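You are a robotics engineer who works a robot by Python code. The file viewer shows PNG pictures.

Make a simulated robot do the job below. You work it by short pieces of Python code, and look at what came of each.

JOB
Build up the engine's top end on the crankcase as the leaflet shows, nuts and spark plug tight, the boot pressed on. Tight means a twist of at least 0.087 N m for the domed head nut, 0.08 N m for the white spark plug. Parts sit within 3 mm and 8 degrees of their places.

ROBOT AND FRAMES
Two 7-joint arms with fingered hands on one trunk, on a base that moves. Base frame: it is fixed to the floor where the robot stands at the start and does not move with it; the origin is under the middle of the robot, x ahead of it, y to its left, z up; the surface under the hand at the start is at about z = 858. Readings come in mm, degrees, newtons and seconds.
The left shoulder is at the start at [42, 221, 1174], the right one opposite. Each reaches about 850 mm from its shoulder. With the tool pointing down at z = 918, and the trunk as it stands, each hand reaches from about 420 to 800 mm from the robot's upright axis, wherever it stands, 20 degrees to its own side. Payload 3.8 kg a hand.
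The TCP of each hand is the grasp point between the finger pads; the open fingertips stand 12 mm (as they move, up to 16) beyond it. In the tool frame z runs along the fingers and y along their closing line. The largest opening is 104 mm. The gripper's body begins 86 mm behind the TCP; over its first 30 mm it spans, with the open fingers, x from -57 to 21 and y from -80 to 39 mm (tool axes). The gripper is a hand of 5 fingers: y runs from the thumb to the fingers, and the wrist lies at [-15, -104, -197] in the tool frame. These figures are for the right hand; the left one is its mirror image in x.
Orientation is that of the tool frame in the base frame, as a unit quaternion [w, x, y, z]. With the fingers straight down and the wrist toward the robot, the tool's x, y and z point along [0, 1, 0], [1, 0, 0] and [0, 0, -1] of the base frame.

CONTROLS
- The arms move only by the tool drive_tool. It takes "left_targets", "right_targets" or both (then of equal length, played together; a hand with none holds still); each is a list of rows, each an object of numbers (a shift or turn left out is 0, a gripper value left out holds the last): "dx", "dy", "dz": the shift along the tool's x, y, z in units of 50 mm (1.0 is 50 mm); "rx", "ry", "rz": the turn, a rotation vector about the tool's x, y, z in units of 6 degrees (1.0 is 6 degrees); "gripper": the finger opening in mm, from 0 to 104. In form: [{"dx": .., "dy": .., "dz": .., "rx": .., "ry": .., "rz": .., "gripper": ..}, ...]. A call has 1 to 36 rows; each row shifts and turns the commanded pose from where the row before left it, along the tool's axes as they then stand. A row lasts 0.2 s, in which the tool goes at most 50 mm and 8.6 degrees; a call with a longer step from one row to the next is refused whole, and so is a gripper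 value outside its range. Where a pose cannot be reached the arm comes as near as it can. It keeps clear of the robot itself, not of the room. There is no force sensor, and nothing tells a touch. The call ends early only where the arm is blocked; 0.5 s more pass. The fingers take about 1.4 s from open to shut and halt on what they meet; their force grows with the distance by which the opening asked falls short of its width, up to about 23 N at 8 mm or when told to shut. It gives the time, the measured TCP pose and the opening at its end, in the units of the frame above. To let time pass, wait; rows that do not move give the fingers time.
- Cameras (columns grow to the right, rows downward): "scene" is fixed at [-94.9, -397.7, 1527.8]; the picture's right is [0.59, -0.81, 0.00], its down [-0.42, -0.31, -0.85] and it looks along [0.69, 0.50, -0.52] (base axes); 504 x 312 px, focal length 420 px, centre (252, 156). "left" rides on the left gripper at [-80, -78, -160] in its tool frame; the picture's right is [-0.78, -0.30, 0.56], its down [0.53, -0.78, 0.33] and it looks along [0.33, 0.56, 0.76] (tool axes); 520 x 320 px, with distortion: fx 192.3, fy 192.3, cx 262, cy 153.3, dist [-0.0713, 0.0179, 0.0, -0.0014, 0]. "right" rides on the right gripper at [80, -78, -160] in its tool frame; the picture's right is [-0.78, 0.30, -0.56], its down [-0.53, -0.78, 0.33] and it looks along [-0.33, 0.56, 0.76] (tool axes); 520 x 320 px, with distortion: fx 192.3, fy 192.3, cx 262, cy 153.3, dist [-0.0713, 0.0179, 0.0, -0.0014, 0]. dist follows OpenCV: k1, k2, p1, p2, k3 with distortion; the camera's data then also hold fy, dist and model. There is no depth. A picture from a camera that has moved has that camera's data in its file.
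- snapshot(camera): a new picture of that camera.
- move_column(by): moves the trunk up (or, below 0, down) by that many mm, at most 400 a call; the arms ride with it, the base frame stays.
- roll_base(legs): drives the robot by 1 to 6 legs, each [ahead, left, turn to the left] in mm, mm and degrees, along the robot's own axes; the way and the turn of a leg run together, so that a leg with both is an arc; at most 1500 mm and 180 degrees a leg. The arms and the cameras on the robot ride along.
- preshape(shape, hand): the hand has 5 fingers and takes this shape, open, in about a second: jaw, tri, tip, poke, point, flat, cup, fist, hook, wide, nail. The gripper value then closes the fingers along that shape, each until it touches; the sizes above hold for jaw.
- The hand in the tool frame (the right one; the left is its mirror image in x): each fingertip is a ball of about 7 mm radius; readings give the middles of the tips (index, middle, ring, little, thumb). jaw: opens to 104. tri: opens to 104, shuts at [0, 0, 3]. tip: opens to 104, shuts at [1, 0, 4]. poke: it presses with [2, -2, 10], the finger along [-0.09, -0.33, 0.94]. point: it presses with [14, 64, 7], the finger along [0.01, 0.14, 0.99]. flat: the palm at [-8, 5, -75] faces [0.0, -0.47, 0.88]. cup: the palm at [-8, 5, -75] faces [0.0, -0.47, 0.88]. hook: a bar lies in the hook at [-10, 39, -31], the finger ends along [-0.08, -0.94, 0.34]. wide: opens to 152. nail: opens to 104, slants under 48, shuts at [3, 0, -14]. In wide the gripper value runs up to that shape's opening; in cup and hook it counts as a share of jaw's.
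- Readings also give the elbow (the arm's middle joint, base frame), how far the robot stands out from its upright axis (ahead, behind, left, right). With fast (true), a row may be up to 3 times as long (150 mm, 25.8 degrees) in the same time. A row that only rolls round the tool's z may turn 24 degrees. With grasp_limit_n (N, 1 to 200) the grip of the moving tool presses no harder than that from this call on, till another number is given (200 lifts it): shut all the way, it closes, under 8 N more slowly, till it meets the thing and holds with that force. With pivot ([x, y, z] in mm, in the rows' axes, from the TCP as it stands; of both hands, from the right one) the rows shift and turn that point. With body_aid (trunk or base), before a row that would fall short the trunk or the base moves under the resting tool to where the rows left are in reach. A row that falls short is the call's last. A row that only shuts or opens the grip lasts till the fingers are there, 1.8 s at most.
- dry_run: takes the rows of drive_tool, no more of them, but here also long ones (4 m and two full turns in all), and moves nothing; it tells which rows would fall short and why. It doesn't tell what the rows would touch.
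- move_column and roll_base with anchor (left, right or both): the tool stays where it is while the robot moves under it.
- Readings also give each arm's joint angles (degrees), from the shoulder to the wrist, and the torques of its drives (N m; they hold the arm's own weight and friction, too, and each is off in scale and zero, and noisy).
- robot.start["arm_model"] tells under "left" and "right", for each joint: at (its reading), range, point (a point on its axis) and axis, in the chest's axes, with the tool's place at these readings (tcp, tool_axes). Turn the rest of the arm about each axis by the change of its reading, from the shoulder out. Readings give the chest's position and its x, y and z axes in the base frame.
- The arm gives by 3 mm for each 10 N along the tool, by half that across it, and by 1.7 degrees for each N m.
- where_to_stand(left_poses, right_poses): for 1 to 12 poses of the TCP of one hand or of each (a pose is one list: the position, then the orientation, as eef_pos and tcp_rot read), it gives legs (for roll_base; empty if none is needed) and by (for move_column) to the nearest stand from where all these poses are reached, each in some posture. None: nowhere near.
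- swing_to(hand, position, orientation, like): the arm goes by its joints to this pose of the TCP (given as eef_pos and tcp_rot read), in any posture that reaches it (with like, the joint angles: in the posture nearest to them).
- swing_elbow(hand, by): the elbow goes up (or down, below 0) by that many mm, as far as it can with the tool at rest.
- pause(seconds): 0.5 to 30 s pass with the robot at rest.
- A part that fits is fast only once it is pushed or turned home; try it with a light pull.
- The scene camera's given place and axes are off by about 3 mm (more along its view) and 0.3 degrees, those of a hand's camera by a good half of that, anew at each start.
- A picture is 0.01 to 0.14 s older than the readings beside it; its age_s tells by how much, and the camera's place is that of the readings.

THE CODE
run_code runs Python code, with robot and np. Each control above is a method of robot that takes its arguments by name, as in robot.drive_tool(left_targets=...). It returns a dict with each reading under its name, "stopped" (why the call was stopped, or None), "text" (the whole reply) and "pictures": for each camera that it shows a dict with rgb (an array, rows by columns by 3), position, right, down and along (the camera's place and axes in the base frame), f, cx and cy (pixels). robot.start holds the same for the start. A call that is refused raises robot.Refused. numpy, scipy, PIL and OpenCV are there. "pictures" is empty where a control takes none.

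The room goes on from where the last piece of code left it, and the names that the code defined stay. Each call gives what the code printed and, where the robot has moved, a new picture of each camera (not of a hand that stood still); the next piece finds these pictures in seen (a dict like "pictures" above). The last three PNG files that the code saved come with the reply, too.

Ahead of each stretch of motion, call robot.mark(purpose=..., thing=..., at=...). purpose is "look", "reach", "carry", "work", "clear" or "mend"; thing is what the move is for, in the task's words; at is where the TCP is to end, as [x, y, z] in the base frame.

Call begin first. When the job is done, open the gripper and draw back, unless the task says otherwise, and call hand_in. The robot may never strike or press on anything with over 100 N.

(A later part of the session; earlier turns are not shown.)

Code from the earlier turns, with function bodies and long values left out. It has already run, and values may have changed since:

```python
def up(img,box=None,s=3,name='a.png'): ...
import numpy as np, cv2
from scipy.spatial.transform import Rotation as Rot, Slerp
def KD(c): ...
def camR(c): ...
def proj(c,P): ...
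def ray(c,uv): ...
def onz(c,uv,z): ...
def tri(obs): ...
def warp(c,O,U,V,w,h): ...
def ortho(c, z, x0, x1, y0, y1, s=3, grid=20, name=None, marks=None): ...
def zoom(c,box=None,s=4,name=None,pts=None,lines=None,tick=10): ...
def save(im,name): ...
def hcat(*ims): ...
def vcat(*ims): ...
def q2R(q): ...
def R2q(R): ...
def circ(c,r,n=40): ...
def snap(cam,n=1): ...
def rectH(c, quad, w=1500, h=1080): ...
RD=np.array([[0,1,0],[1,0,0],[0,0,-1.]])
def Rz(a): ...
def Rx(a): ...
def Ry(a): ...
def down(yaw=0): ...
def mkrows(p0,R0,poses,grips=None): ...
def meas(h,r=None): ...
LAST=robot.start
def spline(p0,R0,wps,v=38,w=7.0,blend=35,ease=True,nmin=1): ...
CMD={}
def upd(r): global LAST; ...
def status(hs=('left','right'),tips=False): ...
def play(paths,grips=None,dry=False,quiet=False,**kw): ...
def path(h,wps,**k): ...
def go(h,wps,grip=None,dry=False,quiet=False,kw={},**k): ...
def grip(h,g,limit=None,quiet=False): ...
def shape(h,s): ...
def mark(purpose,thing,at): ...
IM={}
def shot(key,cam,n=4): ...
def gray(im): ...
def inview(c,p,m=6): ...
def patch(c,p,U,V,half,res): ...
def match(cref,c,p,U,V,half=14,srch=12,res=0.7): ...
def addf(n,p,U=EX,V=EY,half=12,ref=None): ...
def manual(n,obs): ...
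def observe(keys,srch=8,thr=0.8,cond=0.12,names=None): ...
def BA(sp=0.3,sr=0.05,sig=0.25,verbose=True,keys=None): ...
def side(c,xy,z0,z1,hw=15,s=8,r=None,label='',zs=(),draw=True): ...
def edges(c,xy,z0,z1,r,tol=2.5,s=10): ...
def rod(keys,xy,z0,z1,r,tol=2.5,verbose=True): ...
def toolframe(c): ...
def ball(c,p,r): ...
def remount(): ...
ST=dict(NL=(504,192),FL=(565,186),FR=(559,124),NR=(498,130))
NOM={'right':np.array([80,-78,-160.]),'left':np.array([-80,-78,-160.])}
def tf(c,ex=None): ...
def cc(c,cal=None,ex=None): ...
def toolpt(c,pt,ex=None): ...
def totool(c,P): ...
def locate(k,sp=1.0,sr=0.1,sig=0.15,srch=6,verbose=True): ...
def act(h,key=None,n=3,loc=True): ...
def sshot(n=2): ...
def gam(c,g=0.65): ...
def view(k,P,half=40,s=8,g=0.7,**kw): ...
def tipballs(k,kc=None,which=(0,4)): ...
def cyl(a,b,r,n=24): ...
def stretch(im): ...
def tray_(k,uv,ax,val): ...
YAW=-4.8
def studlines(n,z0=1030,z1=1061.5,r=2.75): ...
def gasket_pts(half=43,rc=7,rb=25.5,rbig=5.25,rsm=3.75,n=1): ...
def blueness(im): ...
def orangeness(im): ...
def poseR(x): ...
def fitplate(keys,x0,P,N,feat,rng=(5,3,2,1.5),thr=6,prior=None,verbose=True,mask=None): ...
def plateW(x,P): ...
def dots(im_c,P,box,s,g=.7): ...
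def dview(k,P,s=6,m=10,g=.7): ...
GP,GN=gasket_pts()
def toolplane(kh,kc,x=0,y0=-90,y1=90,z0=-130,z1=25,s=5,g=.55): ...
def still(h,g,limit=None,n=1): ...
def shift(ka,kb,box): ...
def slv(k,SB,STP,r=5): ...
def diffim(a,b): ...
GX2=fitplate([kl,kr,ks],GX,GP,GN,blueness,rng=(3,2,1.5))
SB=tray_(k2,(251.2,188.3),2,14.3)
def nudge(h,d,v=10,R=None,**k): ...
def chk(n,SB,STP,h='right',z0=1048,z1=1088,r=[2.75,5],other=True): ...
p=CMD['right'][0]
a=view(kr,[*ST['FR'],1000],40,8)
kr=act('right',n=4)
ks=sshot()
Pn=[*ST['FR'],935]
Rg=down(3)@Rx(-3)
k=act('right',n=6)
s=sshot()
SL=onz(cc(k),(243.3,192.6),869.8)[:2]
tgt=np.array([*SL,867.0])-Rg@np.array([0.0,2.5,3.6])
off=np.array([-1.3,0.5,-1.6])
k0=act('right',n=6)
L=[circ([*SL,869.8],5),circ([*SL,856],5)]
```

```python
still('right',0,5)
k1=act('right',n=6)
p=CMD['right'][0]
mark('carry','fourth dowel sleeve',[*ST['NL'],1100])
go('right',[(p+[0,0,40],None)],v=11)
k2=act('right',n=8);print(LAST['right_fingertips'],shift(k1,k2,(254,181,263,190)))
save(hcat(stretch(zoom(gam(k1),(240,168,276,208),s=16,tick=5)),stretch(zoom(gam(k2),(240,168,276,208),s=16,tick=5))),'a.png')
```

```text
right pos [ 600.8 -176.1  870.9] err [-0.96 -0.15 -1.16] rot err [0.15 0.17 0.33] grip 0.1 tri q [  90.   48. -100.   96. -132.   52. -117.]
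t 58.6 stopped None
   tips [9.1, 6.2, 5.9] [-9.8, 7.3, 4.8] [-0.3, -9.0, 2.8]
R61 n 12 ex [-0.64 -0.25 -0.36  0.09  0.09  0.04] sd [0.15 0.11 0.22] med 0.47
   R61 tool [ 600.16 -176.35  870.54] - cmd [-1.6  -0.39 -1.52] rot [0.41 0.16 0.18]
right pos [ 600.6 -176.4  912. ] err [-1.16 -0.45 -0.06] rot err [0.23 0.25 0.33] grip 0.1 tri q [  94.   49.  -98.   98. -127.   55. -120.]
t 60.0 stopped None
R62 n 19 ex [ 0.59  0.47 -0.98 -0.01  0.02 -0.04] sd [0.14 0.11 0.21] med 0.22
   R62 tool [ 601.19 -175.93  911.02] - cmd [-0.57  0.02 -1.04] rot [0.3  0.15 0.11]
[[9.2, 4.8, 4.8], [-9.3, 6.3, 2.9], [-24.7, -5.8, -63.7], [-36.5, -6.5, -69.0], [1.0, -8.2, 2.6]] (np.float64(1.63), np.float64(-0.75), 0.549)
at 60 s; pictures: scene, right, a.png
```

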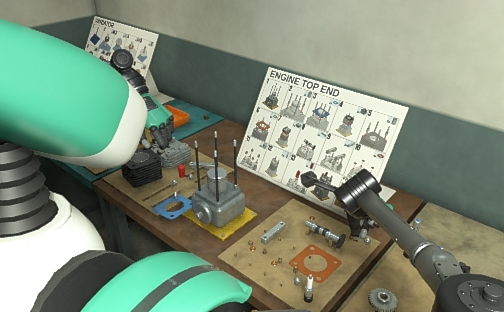

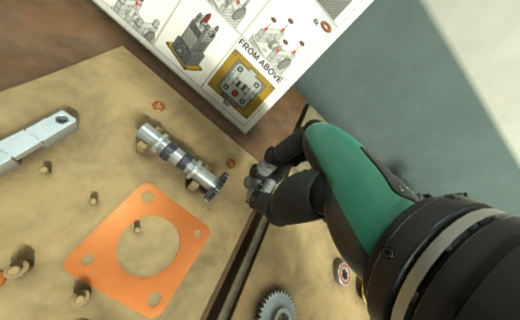

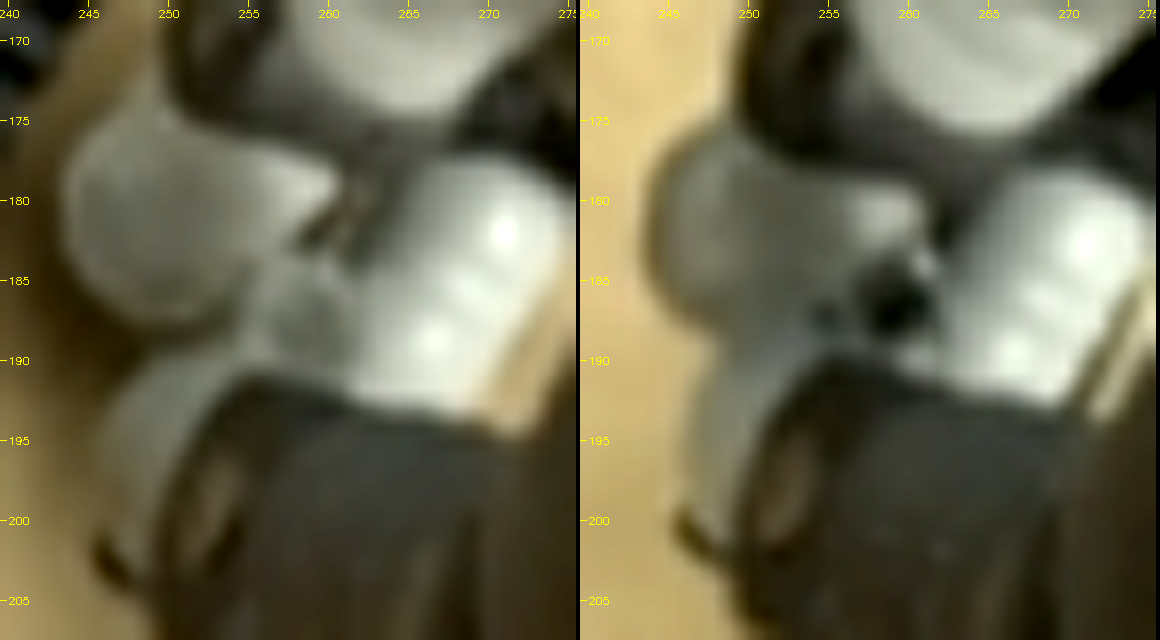

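```python
STP=tray_(k2,(259,186.5),2,0.3);SB=STP+[-0.2,0.2,14];print(STP,SB)
Rn=down(YAW)@Rx(-3)
tgt=np.array([*ST['NL'],1062+25])-Rn@SB
off=np.array([-1.0,0.3,-0.8])
go('right',[((590,-120,1010),None),((540,60,1115),Rn),(tgt-off+[3,-22,8],Rn),(tgt-off,Rn)],blend=60,v=28)
print(LAST['right_fingertips'])
kr,kl,ks=chk('NL',SB,STP,z0=1055,z1=1108)
```

```text
[-1.37  3.54  0.3 ] [-1.57  3.74 14.3 ]
right pos [ 495.8  190.6 1101.1] err [-2.5  -1.7  -0.78] rot err [ 0.2  -0.17  0.02] grip 0.1 tri q [ 114.  -11.  -88.   70. -113.   91.  -95.]
t 64.1 stopped None
[[9.2, 4.8, 4.8], [-9.3, 6.3, 2.9], [-24.7, -5.8, -63.7], [-36.5, -6.5, -69.0], [1.3, -7.6, 2.2]]
R63 n 78 ex [ 1.25  0.68 -0.33 -0.03  0.09  0.02] sd [0.24 0.25 0.29] med 0.11
   R63 tool [ 497.05  191.28 1100.77] - cmd [-1.24 -1.01 -1.11] rot [ 0.35 -0.08  0.01]
L64 n 40 ex [ 0.2   0.59 -0.54  0.01  0.    0.01] sd [0.33 0.29 0.4 ] med 0.09
   L64 tool [ 480.3   315.79 1000.06] - cmd [ 0.3  -0.21  0.06] rot [ 0.04 -0.37 -0.03]
bottom [ 501.41  189.43 1086.68] top [ 500.48  189.63 1100.66] stud [501.63 190.66]
at 64 s; pictures: scene, right, a.png, b.png
```

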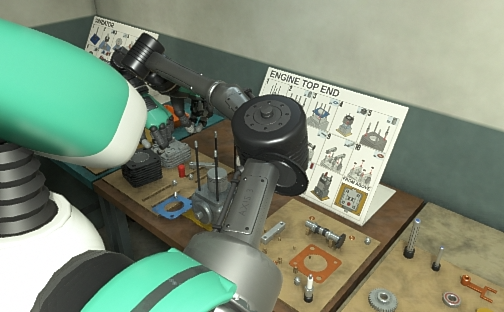

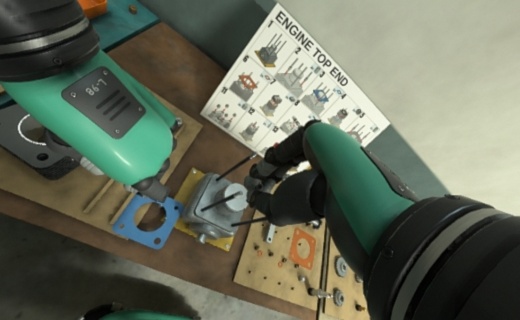

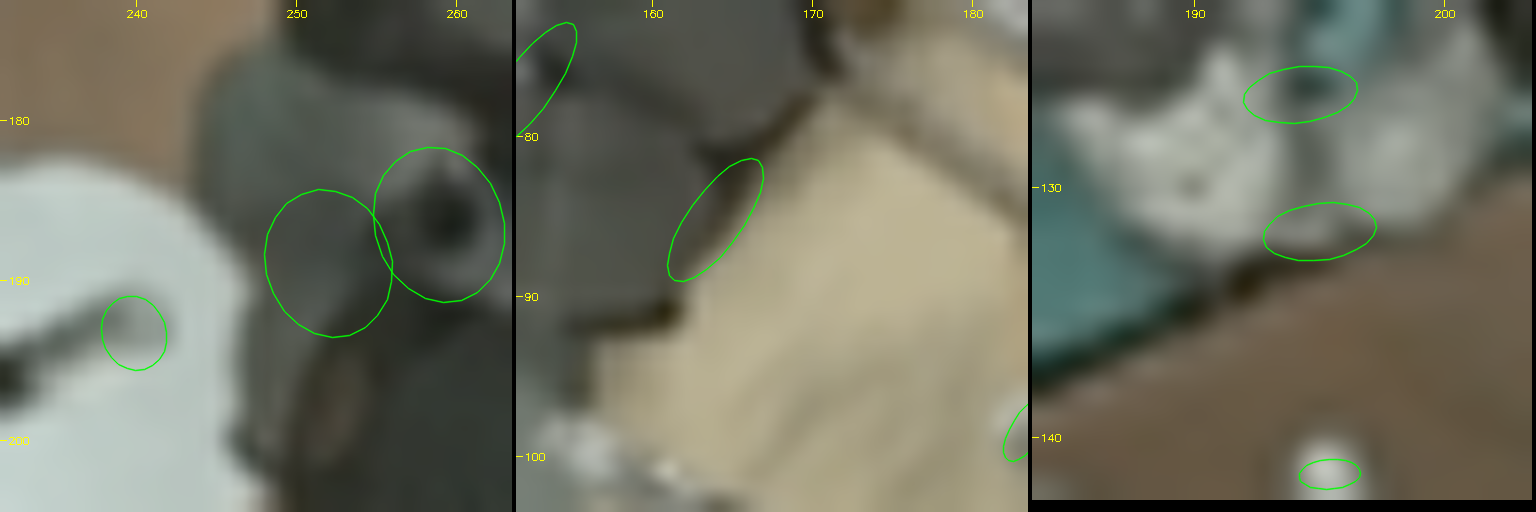

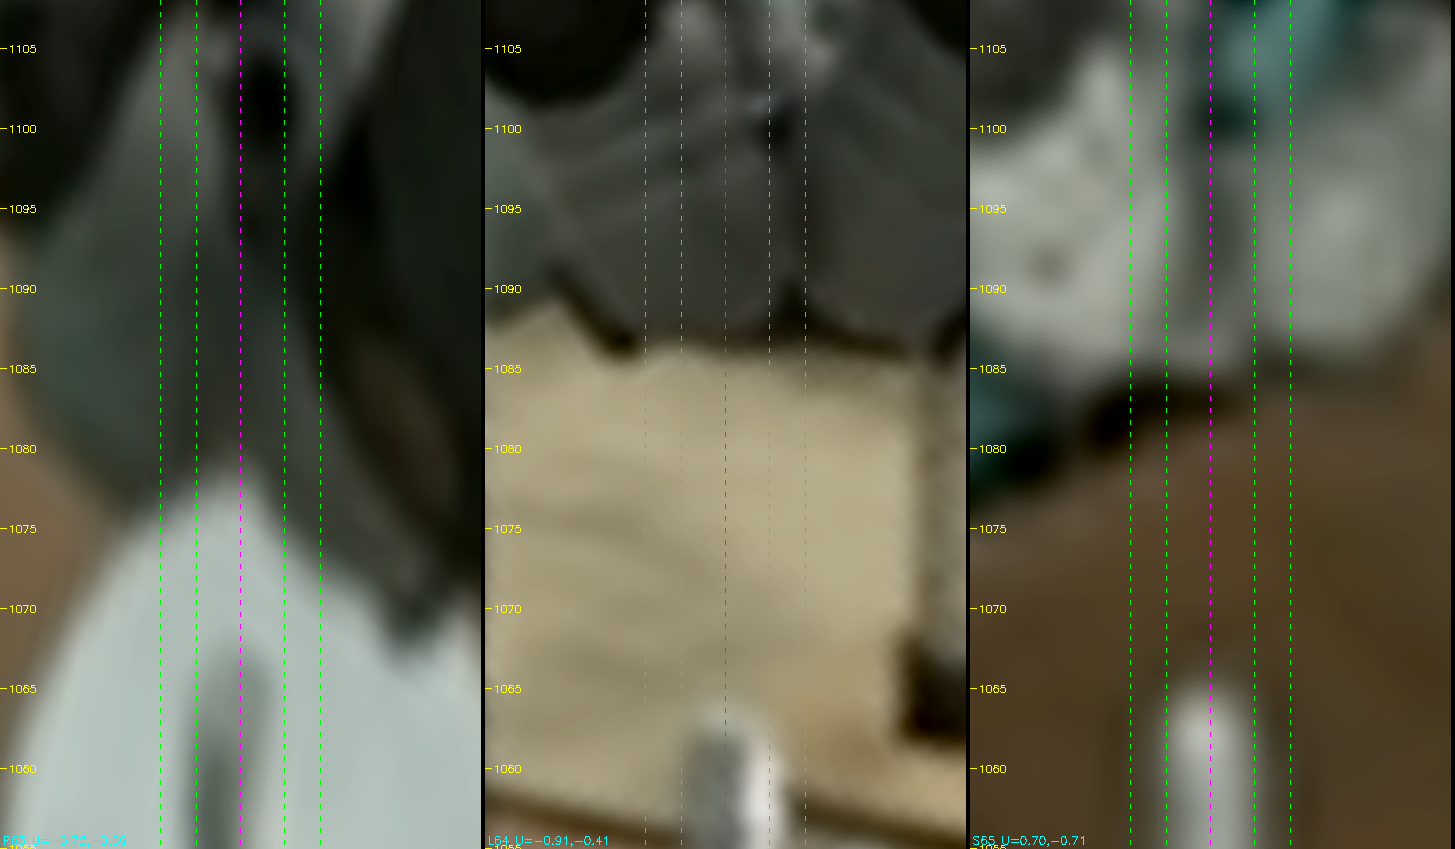

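```python
STP=tray_(kr,(259.2,186.3),2,0.2);SB=STP+[0.2,-0.2,14];print(STP,SB)
b=toolpt(IM[kr],SB);d=np.array([*ST['NL'],1064.5])-b;print(d)
p=CMD['right'][0]
go('right',[(p+[d[0],d[1],d[2]*.4],None),(p+d,None)],v=7,blend=3)
kr,kl,ks=chk('NL',SB,STP)
```

```text
[-1.45  3.81  0.2 ] [-1.25  3.61 14.2 ]
[  0.34   0.91 -22.28]
right pos [ 497.3  192.5 1079.2] err [-1.34 -0.7  -0.41] rot err [ 0.19 -0.17  0.35] grip 0.1 tri q [ 112.  -11.  -90.   71. -114.   90.  -93.]
t 65.4 stopped None
R66 n 79 ex [ 0.7   0.46 -0.55 -0.01  0.05 -0.03] sd [0.22 0.23 0.26] med 0.12
   R66 tool [ 498.    192.96 1078.65] - cmd [-0.64 -0.24 -0.96] rot [ 0.42 -0.09  0.06]
L67 n 41 ex [ 0.41  0.52 -0.77 -0.01 -0.01 -0.01] sd [0.33 0.29 0.4 ] med 0.11
   L67 tool [480.51 315.82 999.73] - cmd [ 0.51 -0.18 -0.27] rot [ 0.02 -0.37 -0.04]
bottom [ 502.24  191.46 1064.65] top [ 501.67  191.2  1078.64] stud [501.63 190.66]
at 65 s; pictures: scene, right, a.png, b.png
```

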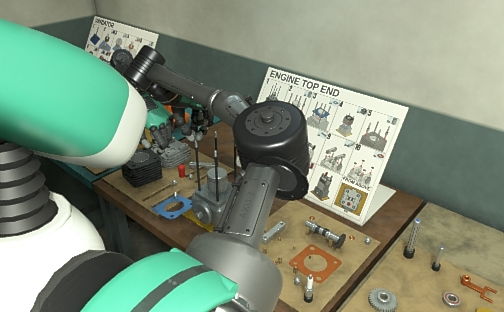

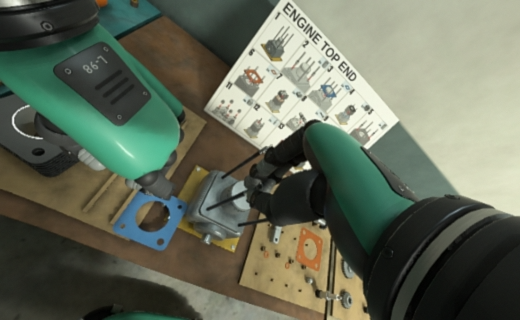

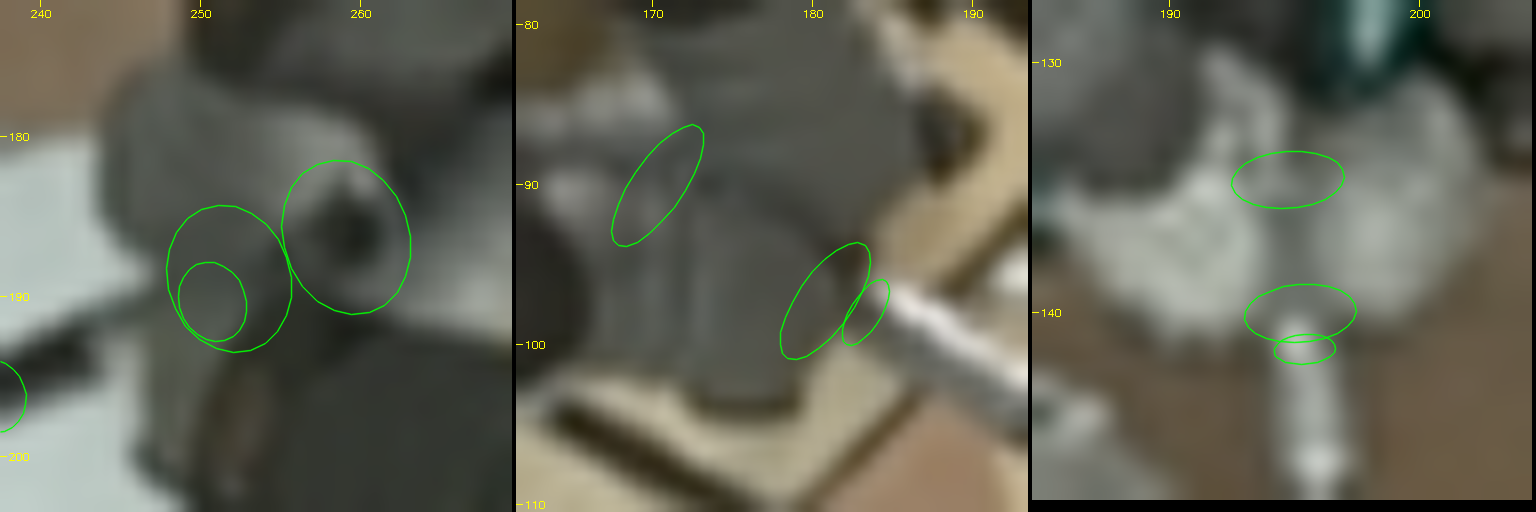

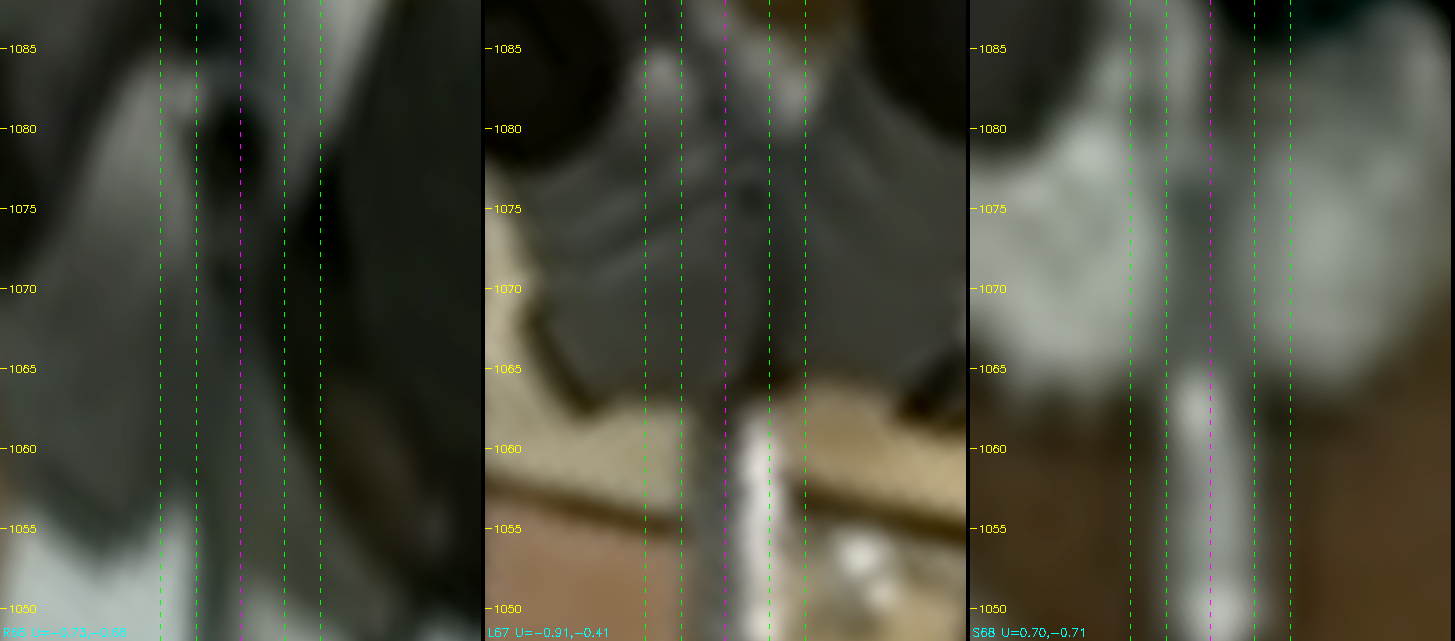

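```python
kprev=kr
p=CMD['right'][0]
go('right',[(p+[-.6,-.7,-.6],None),(p+[-.6,-.7,-8],None)],v=2,blend=0,ease=False)
print(LAST['right_fingertips'])
kr,kl,ks=chk('NL',SB,STP,z0=1042,z1=1082)
print(shift(kprev,kr,(254,181,264,191)))
```

```text
right pos [ 497.2  191.5 1070.6] err [-0.84 -1.   -1.01] rot err [ 0.27 -0.25  0.19] grip 0.1 tri q [ 112.  -11.  -91.   72. -115.   89.  -92.]
t 66.9 stopped None
[[9.2, 2.7, 4.8], [-9.1, 7.2, 4.2], [-25.3, -5.2, -63.5], [-37.5, -6.5, -68.1], [0.4, -7.2, 2.9]]
R69 n 82 ex [ 0.73  0.69  0.05 -0.06  0.09 -0.  ] sd [0.21 0.23 0.25] med 0.12
   R69 tool [ 497.93  192.19 1070.65] - cmd [-0.1  -0.31 -0.96] rot [ 0.38 -0.12  0.04]
L70 n 40 ex [ 0.4   0.65 -0.4   0.01  0.02 -0.01] sd [0.33 0.29 0.4 ] med 0.11
   L70 tool [ 480.6   315.55 1000.2 ] - cmd [ 0.6  -0.45  0.2 ] rot [ 0.06 -0.34 -0.05]
bottom [ 502.19  190.68 1056.66] top [ 501.61  190.43 1070.65] stud [501.63 190.66]
(np.float64(0.21), np.float64(-0.09), 0.964)
at 67 s; pictures: scene, right, a.png, b.png
```

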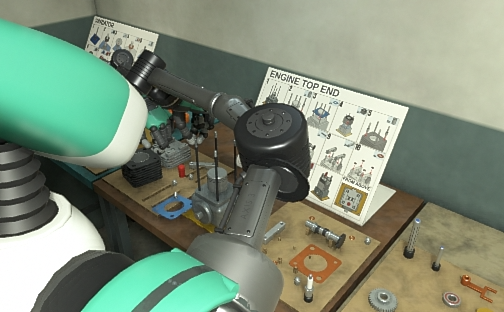

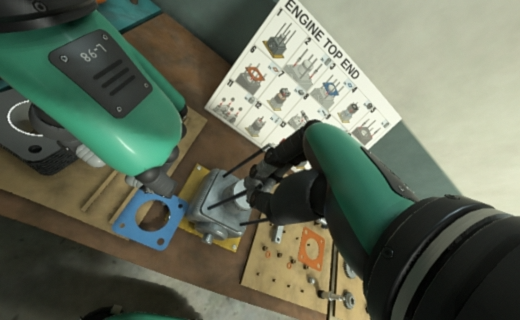

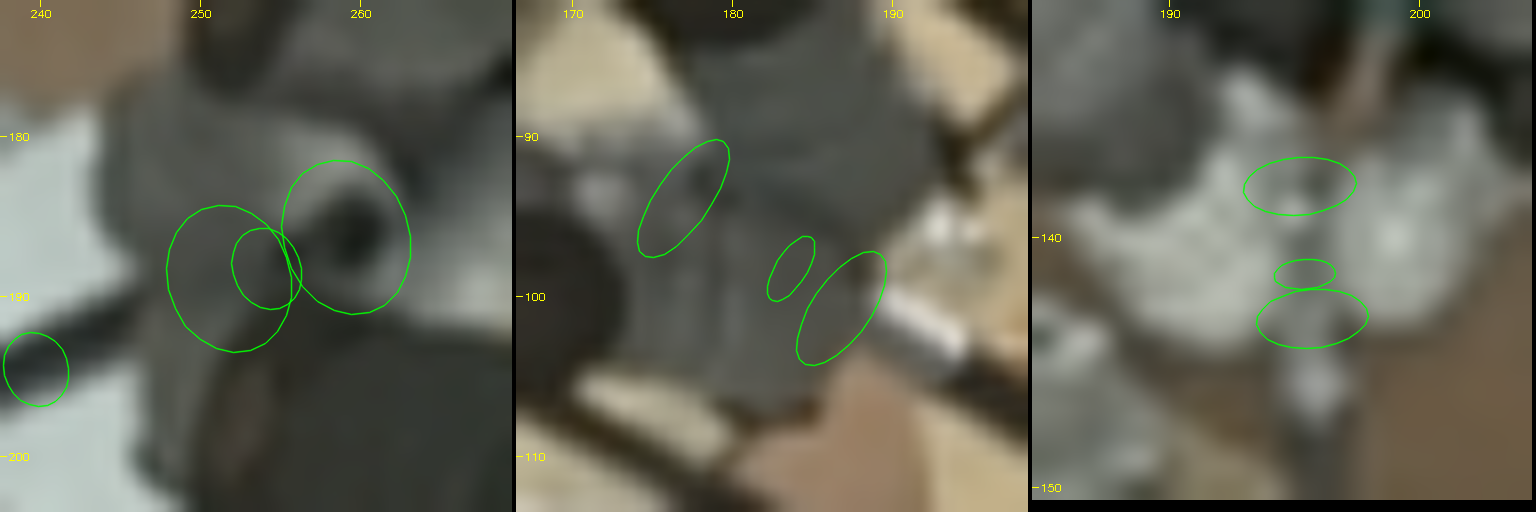

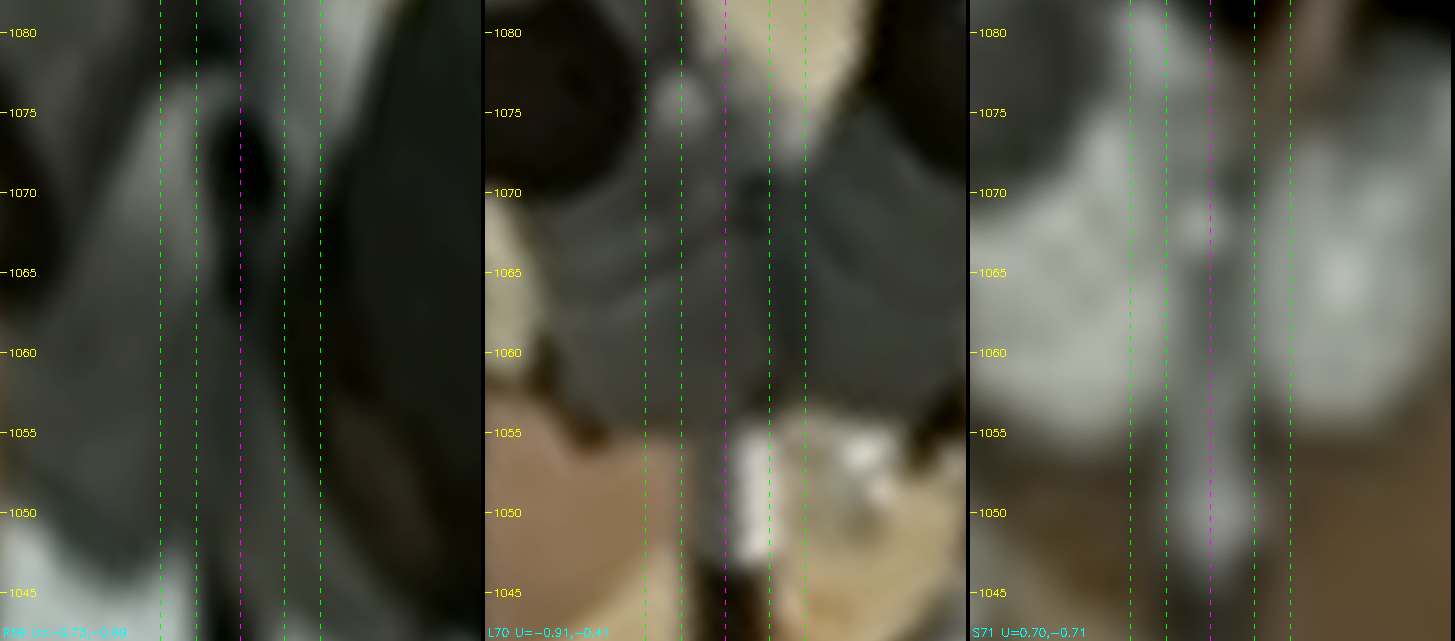

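```python
p=CMD['right'][0]
mark('carry','fourth dowel sleeve',[497,192,1030])
go('right',[(p+[-.3,0,-15],None),(p+[-.3,0,-42],None)],v=10,blend=0)
mark('clear','fourth dowel sleeve',[497,192,1095])
still('right',16)
go('right',[(p+[0,0,25],None)],v=25)
kr=act('right',n=4);kl=act('left',n=4);ks=sshot()
Pn=[*ST['NL'],935]
save(hcat(view(kr,Pn,24,12),view(kl,Pn,24,12),stretch(side(gam(ks),ST['NL'],912,952,hw=15,s=14,r=[2.75,5]))),'a.png')
```

```text
right pos [ 497.1  190.7 1028.8] err [-0.64 -1.8  -0.81] rot err [ 0.19 -0.17  0.19] grip 0.1 tri q [ 108.  -11.  -94.   74. -117.   87.  -89.]
t 68.5 stopped None
right pos [ 497.3  190.9 1028.5] err [-0.44 -1.6  -1.11] rot err [ 0.28 -0.09  0.19] grip 16.3 tri q [ 108.  -11.  -94.   74. -117.   87.  -89.]
t 69.8 stopped None
   tips [7.9, 14.8, 4.2] [-7.4, 15.0, 4.3] [-0.5, -16.2, 3.4]
right pos [ 496.   194.3 1095.4] err [-2.04  1.8  -1.21] rot err [ 0.28 -0.09  0.19] grip 15.9 tri q [ 114.  -12.  -89.   70. -113.   91.  -94.]
t 71.0 stopped None
R72 n 78 ex [-0.08 -0.23  0.23  0.02  0.04 -0.06] sd [0.24 0.25 0.28] med 0.12
   R72 tool [ 495.92  194.07 1095.63] - cmd [-2.12  1.57 -0.97] rot [ 0.37 -0.07  0.1 ]
L73 n 40 ex [ 0.28  0.48 -0.6   0.    0.    0.01] sd [0.33 0.28 0.4 ] med 0.10
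   L73 tool [480.38 315.78 999.9 ] - cmd [ 0.38 -0.22 -0.1 ] rot [ 0.03 -0.36 -0.02]
at 71 s; pictures: scene, right, a.png
```

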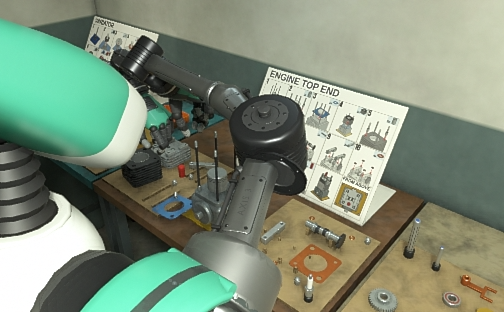

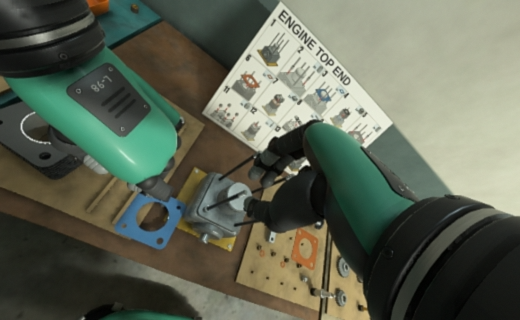

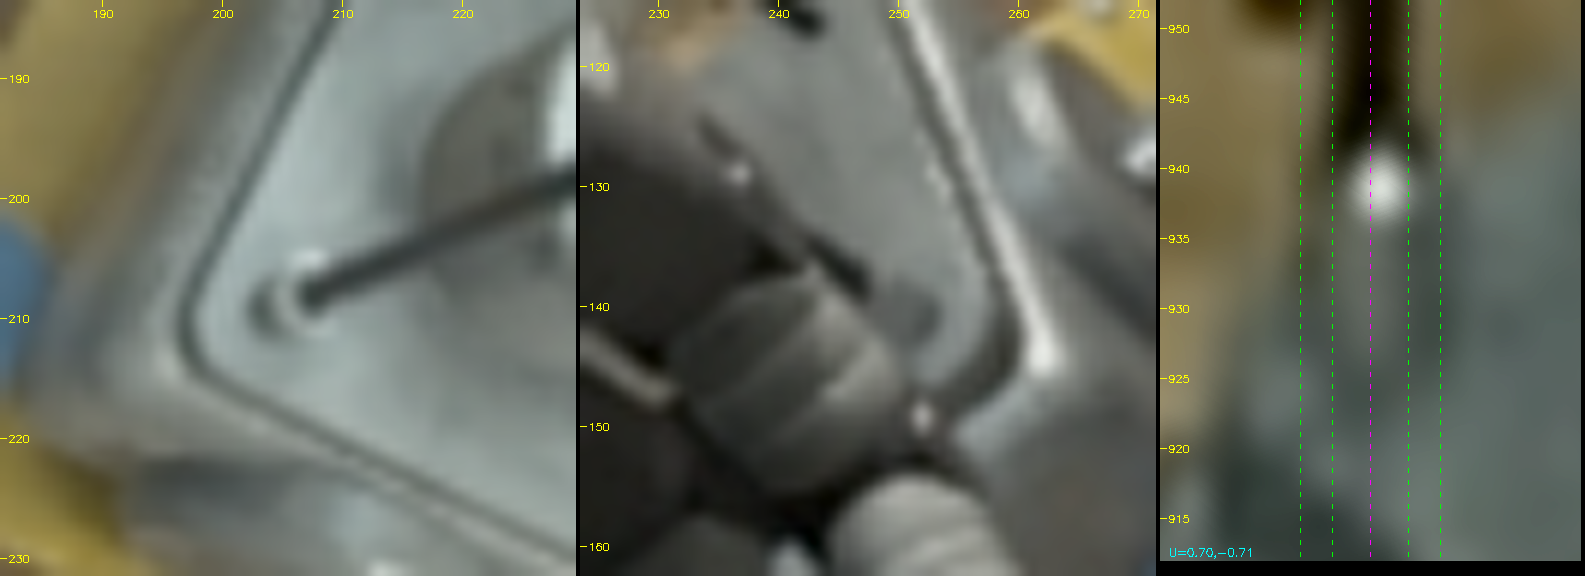

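```python
lib9 = r'''
AM=robot.start['arm_model']
def chest(r=None):
    r=r or LAST;A=np.array(r['chest axes']).T;U,S,Vt=np.linalg.svd(A);return np.array(r['chest position']),U@Vt
def fk(h,q,ch=None,full=False):
    m=AM[h];R=np.eye(3);t=np.zeros(3);pts=[];axs=[]
    for i in range(7):
        a=np.array(m['axis'][i]);a/=np.linalg.norm(a);p=np.array(m['point'][i])
        pts.append(R@p+t);axs.append(R@a)
        Q=Rot.from_rotvec(a*np.radians(q[i]-m['at'][i])).as_matrix();t=R@(p-Q@p)+t;R=R@Q
    c,C=ch or chest();P=c+C@(R@np.array(m['tcp'])+t);T=C@R@np.array(m['tool_axes']).T
    if full: return P,T,c+np.array(pts)@C.T,np.array(axs)@C.T
    return P,T
def ik(h,p,R,q0,ch=None,it=60,margin=2):
    q=np.array(q0,float);rg=np.array(AM[h]['range'])
    for i in range(it):
        P,T,pts,ax=fk(h,q,ch,True);e=np.concatenate([(p-P)/200,Rot.from_matrix(R@T.T).as_rotvec()])
        if np.linalg.norm(e)<1e-3: break
        J=np.vstack([np.cross(ax,P-pts).T/200,ax.T]);W=np.ones(7)
        for rep in range(2):
            Jw=J*W;dq=np.degrees(W*(Jw.T@np.linalg.solve(Jw@Jw.T+1e-3*np.eye(6),e)))
            W=np.where(((q+dq)>rg[:,1]-margin)|((q+dq)<rg[:,0]+margin),0.02,W)
        dq*=min(1,15/np.abs(dq).max());q=np.clip(q+dq,rg[:,0]+margin,rg[:,1]-margin)
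    return q,np.linalg.norm(e)
def iks(h,p,R,n=30,ch=None,seed=0):
    rg=np.array(AM[h]['range']);rs=np.random.RandomState(seed);out=[]
    for i in range(n):
        q,e=ik(h,np.array(p,float),R,rs.uniform(rg[:,0]*.8,rg[:,1]*.8),ch)
        if e<3e-3: out.append(q)
    return out
def frame(z,y):
    z=np.array(z,float);z/=np.linalg.norm(z);y=np.array(y,float);y-=z*(y@z);y/=np.linalg.norm(y);return np.array([np.cross(y,z),y,z]).T
def dry(h,wps,start=None):
    r=robot.dry_run(**{h+'_targets':mkrows(*CMD[h],[(np.array(p,float),R) for p,R in wps])});print(r['text'].split('\n'+h+' fingertips')[0])
'''
open('lib9.py','w').write(lib9); exec(lib9)
for h in('left','right'): print(fk(h,LAST[h+'_joint angles'])[0],meas(h)[0])
C0=np.mean(list(ST.values()),0);print(C0)
for yaw in(85,-95):
    for z in(1075,1010):
        S=iks('right',[*C0,z],down(yaw),24);print(yaw,z,len(S))
        for q in S[:5]: print('   ',np.round(q),np.round(fk('right',q,full=True)[2][3]))
dry('right',[((520,157,1100),down(40)),((530,157,1075),down(85))])
```

```text
[ 478.66  315.25 1000.14] [ 480.1  315.3 1000.5]
[ 494.69  193.87 1095.8 ] [ 496.   194.3 1095.4]
[529.91 157.05]
85 1075 10
    [ 121.   -1. -113.   57.  -34.   56.  138.] [ 313. -190. 1282.]
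    [104.   2. -83.  57. -69.  68. 149.] [ 332. -200. 1214.]
    [ 89.  -4. -57.  57.  83. -81. -29.] [ 332. -178. 1154.]
    [ 75. -21. -21.  57.  42. -99. -38.] [ 303. -107. 1102.]
    [ 82. -10. -42.  57.  66. -89. -31.] [ 323. -152. 1125.]
85 1010 10
    [ 115.    0. -114.   61.  -37.   49.  138.] [ 323. -195. 1254.]
    [ 97.   3. -85.  61. -73.  62. 149.] [ 335. -208. 1181.]
    [ 83.  -1. -61.  61.  82. -75. -30.] [ 329. -189. 1121.]
    [ 66. -21. -21.  61.  38. -96. -42.] [ 287. -107. 1060.]
    [ 75.  -7. -46.  61.  66. -84. -33.] [ 317. -164. 1089.]
-95 1075 0
-95 1010 0
right hand would fall short: row 2 (row 2: joint 7 at its end (1 is at the shoulder); short by 15.0 mm and 25.0 degrees; another posture of the arm reaches the last pose; with body_aid the robot looks for a place from which the rows are in reach)
at 71 s; pictures: scene
```

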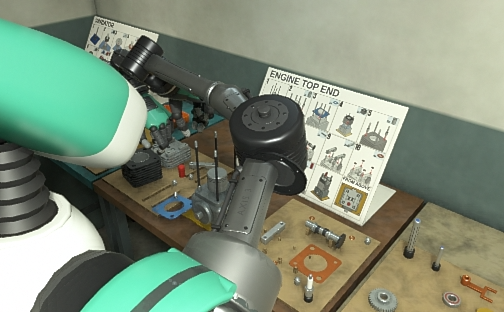

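```python
def hov(a):  # a: roll of both closing lines about the hand-over axis
    RL=frame([0,-1,0],[np.cos(np.radians(a)),0,-np.sin(np.radians(a))]);RR=frame([0,1,0],[np.sin(np.radians(a)),0,np.cos(np.radians(a))]);return RL,RR
def follow(h,wps,q0,p0,R0,verbose=True):
    q=np.array(q0,float);worst=0
    for p,R in wps:
        for pp,RR in spline(p0,R0,[(p,R)],v=20,w=4,ease=False):
            q,e=ik(h,pp,RR,q);worst=max(worst,e)
        p0,R0=np.array(p,float),R
        if verbose: print('   ',np.round(p0),np.round(q),'worst %.3f'%worst,'elbow',np.round(fk(h,q,full=True)[2][3]))
    return q
for a,H in((0,(570,130,1165)),(25,(600,140,1160)),(45,(620,140,1150))):
    RL,RR=hov(a);H=np.array(H,float);print('roll',a)
    w=[((540,20,1150),down(10)),(H-[0,60,0],RR),(H,RR),((530,157,1110),down(85)),((530,157,1010),down(85))]
    follow('right',w,LAST['right_joint angles'],*CMD['right']);dry('right',w)
    w=[((474,252,865),down(-5)@Ry(8.6)),((480,290,1000),down(-5)),((540,250,1150),down(-5)@Ry(45)),(H,RL)]
    follow('left',w,LAST['left_joint angles'],*CMD['left']);dry('left',w)
print((down(-5)@Ry(8.6))[:,2],(down(-5)@Ry(-8.6))[:,2])
```

```text
roll 0
    [ 540.   20. 1150.] [ 114.   22.  -83.   90. -105.   84. -121.] worst 0.000 elbow [ 309. -303. 1262.]
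    [ 570.   70. 1165.] [  93.   22. -104.   62. -126.  -71. -128.] worst 0.001 elbow [ 322. -305. 1147.]
    [ 570.  130. 1165.] [  92.   13. -103.   56. -125.  -68. -130.] worst 0.001 elbow [ 331. -261. 1141.]
    [ 530.  157. 1110.] [ 139.  -13. -145.   56. -162.  -55.  -63.] worst 0.068 elbow [ 265. -140. 1346.]
    [ 530.  157. 1010.] [ 132.  -12. -145.   64. -162.  -43.  -70.] worst 0.086 elbow [ 286. -144. 1316.]
every row is in reach
    [474. 252. 865.] [ 56.  70. -67. 124.  36. -67.  53.] worst 0.000 elbow [ 146.  486. 1101.]
    [ 480.  290. 1000.] [ 67.  81. -55. 123.  67. -68.  39.] worst 0.000 elbow [ 113.  505. 1153.]
    [ 540.  250. 1150.] [ 100.   44.  -73.  108.   39. -111.   24.] worst 0.000 elbow [ 271.  403. 1195.]
    [ 570.  130. 1165.] [ 41.  48. -20. 102. 109. -38.  46.] worst 0.000 elbow [ 180.  431. 1022.]
left hand would fall short: row 3, 4 (row 3: the arm would meet the other arm; short by 120.0 mm and 33.0 degrees; another posture of the arm reaches the last pose; with body_aid the robot looks for a place from which the rows are in reach)
roll 25
    [ 540.   20. 1150.] [ 114.   22.  -83.   90. -105.   84. -121.] worst 0.000 elbow [ 309. -303. 1262.]
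    [ 600.   80. 1160.] [  89.   24.  -98.   67. -122.  -54. -114.] worst 0.189 elbow [ 317. -315. 1133.]
    [ 600.  140. 1160.] [  88.   15.  -97.   61. -121.  -51. -117.] worst 0.189 elbow [ 328. -270. 1127.]
    [ 530.  157. 1110.] [ 139.  -13. -145.   56. -162.  -55.  -63.] worst 0.189 elbow [ 265. -140. 1346.]
    [ 530.  157. 1010.] [ 132.  -12. -145.   64. -162.  -43.  -70.] worst 0.189 elbow [ 286. -144. 1316.]
every row is in reach
    [474. 252. 865.] [ 56.  70. -67. 124.  36. -67.  53.] worst 0.000 elbow [ 146.  486. 1101.]
    [ 480.  290. 1000.] [ 67.  81. -55. 123.  67. -68.  39.] worst 0.000 elbow [ 113.  505. 1153.]
    [ 540.  250. 1150.] [ 100.   44.  -73.  108.   39. -111.   24.] worst 0.000 elbow [ 271.  403. 1195.]
    [ 600.  140. 1160.] [ 51.  42. -20.  93.  97. -58.  74.] worst 0.000 elbow [ 218.  411. 1035.]
left hand would fall short: row 3, 4 (row 3: the arm would meet the other arm; short by 120.0 mm and 33.0 degrees; another posture of the arm reaches the last pose; with body_aid the robot looks for a place from which the rows are in reach)
roll 45
    [ 540.   20. 1150.] [ 114.   22.  -83.   90. -105.   84. -121.] worst 0.000 elbow [ 309. -303. 1262.]
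    [ 620.   80. 1150.] [  53.   25.  -44.   89.  -81.    7. -170.] worst 0.665 elbow [ 254. -326. 1000.]
    [ 620.  140. 1150.] [  58.   15.  -49.   85.  -86.    4. -170.] worst 0.665 elbow [ 280. -273. 1010.]
    [ 530.  157. 1110.] [ 101.   22.  -77.   78.  -88.   62. -170.] worst 0.978 elbow [ 322. -305. 1203.]
    [ 530.  157. 1010.] [ 115.   27. -107.   86.  -86.   41. -170.] worst 1.046 elbow [ 303. -328. 1254.]
every row is in reach
    [474. 252. 865.] [ 56.  70. -67. 124.  36. -67.  53.] worst 0.000 elbow [ 146.  486. 1101.]
    [ 480.  290. 1000.] [ 67.  81. -55. 123.  67. -68.  39.] worst 0.000 elbow [ 113.  505. 1153.]
    [ 540.  250. 1150.] [ 100.   44.  -73.  108.   39. -111.   24.] worst 0.000 elbow [ 271.  403. 1195.]
    [ 620.  140. 1150.] [ 60.  36. -20.  82.  91. -74.  88.] worst 0.001 elbow [ 253.  383. 1050.]
left hand would fall short: row 3, 4 (row 3: the arm would meet the other arm; short by 120.0 mm and 33.0 degrees; another posture of the arm reaches the last pose; with body_aid the robot looks for a place from which the rows are in reach)
[ 0.01  0.15 -0.99] [-0.01 -0.15 -0.99]
at 71 s; pictures: scene
```

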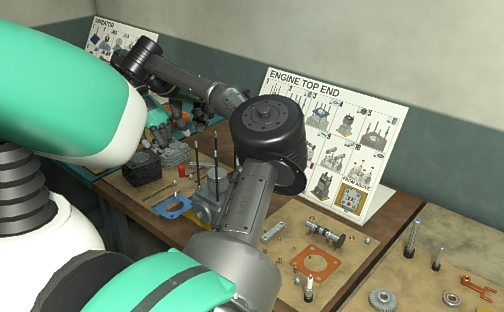

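```python
for a,H in((0,(570,130,1165)),(20,(590,135,1160)),(40,(610,140,1150))):
    RL,RR=hov(a);H=np.array(H,float);print('roll',a)
    follow('right',[((530,157,1110),down(85)),(H,RR),(H-[0,60,0],RR),(H-[0,140,0],RR)],[89,-4,-57,57,83,-81,-29],np.array([*C0,1075]),down(85))
```

```text
roll 0
    [ 530.  157. 1110.] [ 94.  -5. -55.  54.  84. -84. -29.] worst 0.000 elbow [ 331. -170. 1176.]
    [ 570.  130. 1165.] [ 55. -11. -12.  56. 126. -68. -87.] worst 0.000 elbow [ 274. -159. 1004.]
    [ 570.   70. 1165.] [ 52.  -5. -10.  62. 127. -71. -82.] worst 0.000 elbow [ 269. -190.  991.]
    [ 570.  -10. 1165.] [ 50.   2.  -6.  65. 130. -75. -77.] worst 0.000 elbow [ 266. -229.  984.]
roll 20
    [ 530.  157. 1110.] [ 94.  -5. -55.  54.  84. -84. -29.] worst 0.000 elbow [ 331. -170. 1176.]
    [ 590.  135. 1160.] [ 50. -11. -13.  62. 121. -55. -68.] worst 0.000 elbow [ 261. -157.  988.]
    [ 590.   75. 1160.] [ 48.  -5. -11.  68. 122. -57. -63.] worst 0.000 elbow [ 256. -189.  976.]
    [ 590.   -5. 1160.] [ 47.   2.  -6.  71. 125. -62. -58.] worst 0.000 elbow [ 252. -230.  969.]
roll 40
    [ 530.  157. 1110.] [ 94.  -5. -55.  54.  84. -84. -29.] worst 0.000 elbow [ 331. -170. 1176.]
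    [ 610.  140. 1150.] [ 48. -10. -16.  67. 114. -41. -45.] worst 0.000 elbow [ 254. -163.  978.]
    [ 610.   80. 1150.] [ 46.  -3. -14.  73. 115. -44. -40.] worst 0.000 elbow [ 249. -198.  967.]
    [ 610.    0. 1150.] [ 44.   5. -10.  76. 118. -50. -36.] worst 0.000 elbow [ 243. -240.  961.]
at 71 s; pictures: none, as the robot has not moved
```

```python
RL,RR=hov(15);H=np.array([585,135,1165.])
qh=follow('right',[((530,157,1110),down(85)),(H,RR),(H-[0,150,0],RR)],[89,-4,-57,57,83,-81,-29],np.array([*C0,1075]),down(85))
S=iks('right',H-[0,150,0],RR,40)
for q in sorted(S,key=lambda q:q[2]): print(np.round(q),np.round(fk('right',q,full=True)[2][3]))
qa=follow('right',[((540,-20,1170),down(0))],LAST['right_joint angles'],*CMD['right'])
for s in np.linspace(0,1,11):
    P,T,pts,ax=fk('right',qa+s*(qh-qa),full=True);print(np.round(P),'cam',np.round(P+T@NOM['right']),'wrist',np.round(pts[5]),'elbow',np.round(pts[3]))
```

```text
[ 530.  157. 1110.] [ 94.  -5. -55.  54.  84. -84. -29.] worst 0.000 elbow [ 331. -170. 1176.]
    [ 585.  135. 1165.] [ 52. -12. -12.  61. 122. -58. -73.] worst 0.000 elbow [ 264. -156.  993.]
    [ 585.  -15. 1165.] [ 48.   3.  -5.  70. 127. -66. -63.] worst 0.000 elbow [ 256. -233.  973.]
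[  95.   35. -108.   70.   57.   68.   65.] [ 298. -365. 1158.]
[  94.   35. -106.   70. -124.  -67. -115.] [ 297. -366. 1154.]
[  92.   35. -103.   70.   54.   66.   66.] [ 295. -367. 1148.]
[ 87.  36. -94.  70.  47.  63.  69.] [ 292. -369. 1130.]
[ 82.  36. -86.  70.  39.  61.  72.] [ 288. -369. 1111.]
[  81.   36.  -84.   70. -142.  -60. -108.] [ 287. -369. 1108.]
[  77.   36.  -77.   70. -148.  -59. -105.] [ 284. -367. 1094.]
[  76.   35.  -75.   70. -150.  -58. -104.] [ 283. -366. 1090.]
[  75.   35.  -75.   70. -151.  -58. -104.] [ 283. -366. 1089.]
[ 75.  35. -75.  70.  29.  58.  76.] [ 283. -366. 1088.]
[  75.   35.  -74.   70. -151.  -58. -103.] [ 282. -366. 1087.]
[  73.   35.  -71.   70. -154.  -57. -102.] [ 281. -364. 1081.]
[ 59.  27. -44.  70.  -4.  55.  94.] [ 268. -333. 1024.]
[ 58.  26. -43.  70.  -4.  55.  94.] [ 268. -333. 1023.]
[ 55.  22. -35.  70. -15.  56. 100.] [ 265. -317. 1008.]
[ 54.  21. -33.  70. -17.  56. 101.] [ 264. -313. 1005.]
[ 54.  21. -32.  70. -18.  56. 102.] [ 264. -311. 1003.]
[ 53.  19. -29.  70. -22.  57. 104.] [ 262. -304.  998.]
[ 52.  18. -28.  70. -24.  57. 105.] [ 262. -300.  995.]
[ 51.  16. -25.  70. -28.  58. 107.] [ 261. -291.  990.]
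[ 50.  13. -19.  70. 144. -60. -70.] [ 259. -276.  983.]
[ 49.   9. -14.  70. 138. -62. -67.] [ 257. -260.  978.]
[ 48.   6. -10.  70. 133. -64. -65.] [ 257. -248.  975.]
[ 48.   6. -10.  70. 133. -64. -65.] [ 257. -248.  975.]
[ 48.   5.  -8.  70. -50.  65. 116.] [ 256. -241.  974.]
[ 48.   5.  -8.  70. 130. -65. -64.] [ 256. -240.  974.]
[ 48.   3.  -6.  70. -52.  66. 117.] [ 256. -236.  973.]
[ 47.   2.  -5.  70. 126. -66. -62.] [ 256. -231.  972.]
[ 47.   2.  -4.  70. 125. -67. -62.] [ 256. -228.  972.]
[ 47.  -0.  -1.  70. 122. -68. -61.] [ 255. -219.  972.]
[ 47.  -2.   1.  70. 120. -69. -60.] [ 255. -213.  972.]
    [ 540.  -20. 1170.] [ 117.   25.  -83.   91. -105.   90. -115.] worst 0.000 elbow [ 300. -320. 1272.]
[ 540.  -20. 1170.] cam [ 462.   60. 1330.] wrist [ 436.  -35. 1367.] elbow [ 300. -320. 1272.]
[ 470.   97. 1183.] cam [ 449.   72. 1376.] wrist [ 445.  -33. 1364.] elbow [ 313. -310. 1245.]
[ 412.  166. 1273.] cam [ 471.   50. 1419.] wrist [ 457.  -36. 1359.] elbow [ 322. -300. 1216.]
[ 414.  166. 1394.] cam [ 522.    7. 1427.] wrist [ 474.  -45. 1349.] elbow [ 327. -290. 1186.]
[ 488.  111. 1479.] cam [ 580.  -34. 1387.] wrist [ 493.  -59. 1334.] elbow [ 329. -281. 1154.]
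[ 601.   39. 1481.] cam [ 617.  -55. 1310.] wrist [ 514.  -78. 1311.] elbow [ 326. -272. 1122.]
[ 700.   -8. 1399.] cam [ 615.  -55. 1229.] wrist [ 535. -101. 1280.] elbow [ 320. -264. 1090.]
[ 740.  -11. 1282.] cam [ 583.  -49. 1173.] wrist [ 554. -127. 1239.] elbow [ 310. -256. 1059.]
[ 716.   13. 1191.] cam [ 540.  -61. 1150.] wrist [ 568. -155. 1188.] elbow [ 296. -248. 1029.]
[ 653.   24. 1157.] cam [ 507. -104. 1139.] wrist [ 576. -184. 1128.] elbow [ 278. -241. 1000.]
[ 585.  -15. 1165.] cam [ 488. -175. 1110.] wrist [ 573. -212. 1060.] elbow [ 256. -233.  973.]
at 71 s; pictures: none, as the robot has not moved
```

```python
Rp=poseR(GX2)@Rz(-90)     # x away from the robot, y to the left, z normal
Gc=GX2[:3]-Rp[:,2]*0.7
Rg=Rp@RD
gp=Gc+Rp[:,1]*(-5)        # pinch centre on the plate's mid-plane
tgtG=gp-Rg@np.array([0,0,4.5]);print(Gc,tgtG)
mark('reach','blue gasket',tgtG)
shape('left','tri')
hov_=tgtG+Rp[:,2]*32
go('left',[((478,285,950),down(-40)),(hov_,Rg)],grip=102,blend=40,w=7.5)
kl=act('left',n=8);kr=act('right',n=6);ks=sshot()
print(LAST['left_fingertips'])
GX3=fitplate([kl,kr,ks],GX2,GP,GN,blueness,rng=(3,2,1.5))
W=plateW(GX3,GP)
w3=(0,1,4)
save(zoom(gam(kl),(200,110,360,280),s=6,lines=tipballs(kl,which=w3),pts=list(W[::3])),'a.png')
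save(hcat(view(kr,hov_,50,8,lines=tipballs(kl,kr,w3)),view(ks,hov_,35,11,lines=tipballs(kl,ks,w3))),'b.png')
```

```text
[473.74 256.69 864.75] [473.33 252.44 869.95]
left pos [ 480.1  315.3 1000.5] err [ 0.1 -0.7  0.5] rot err [-0.12 -0.11 -0.13] grip 94.3 tri q [ 73.  64. -55.  84. 115. -94. -74.]
   tips [[-7.1, 54.4, 4.7], [9.4, 52.0, 4.3], [25.0, -6.8, -55.0], [35.9, -7.8, -62.2], [-1.4, -58.0, 2.0]]
t 71.9 stopped None
left pos [472.3 257.1 902.8] err [-1.15 -0.13  1.21] rot err [ 0.01 -0.16  0.02] grip 95.3 tri q [ 55.  81. -61. 123.  58. -50.  48.]
t 75.4 stopped None
L75 n 14 ex [ 0.2   1.18 -0.69 -0.02 -0.07 -0.08] sd [0.2  0.3  0.35] med 0.16
   L75 tool [472.5  258.28 902.11] - cmd [-0.95  1.04  0.52] rot [ 0.27 -0.16 -0.23]
R76 n 78 ex [-0.09 -0.12  0.15  0.02  0.04 -0.08] sd [0.24 0.25 0.3 ] med 0.11
   R76 tool [ 495.71  193.68 1095.85] - cmd [-2.32  1.18 -0.76] rot [ 0.39 -0.13  0.06]
[[-9.8, 58.1, 3.4], [8.3, 58.0, 4.4], [25.0, -6.8, -55.0], [35.9, -7.8, -62.2], [-0.2, -58.9, 1.9]]
plate [473.91 256.7  864.98  -0.73   8.96  85.19] n [('L75', 103), ('R76', 51), ('S77', 113)] med 0.21 sd [0.07 0.05 0.14 0.15 0.19 0.1 ]
at 83 s; pictures: scene, left, a.png, b.png
```

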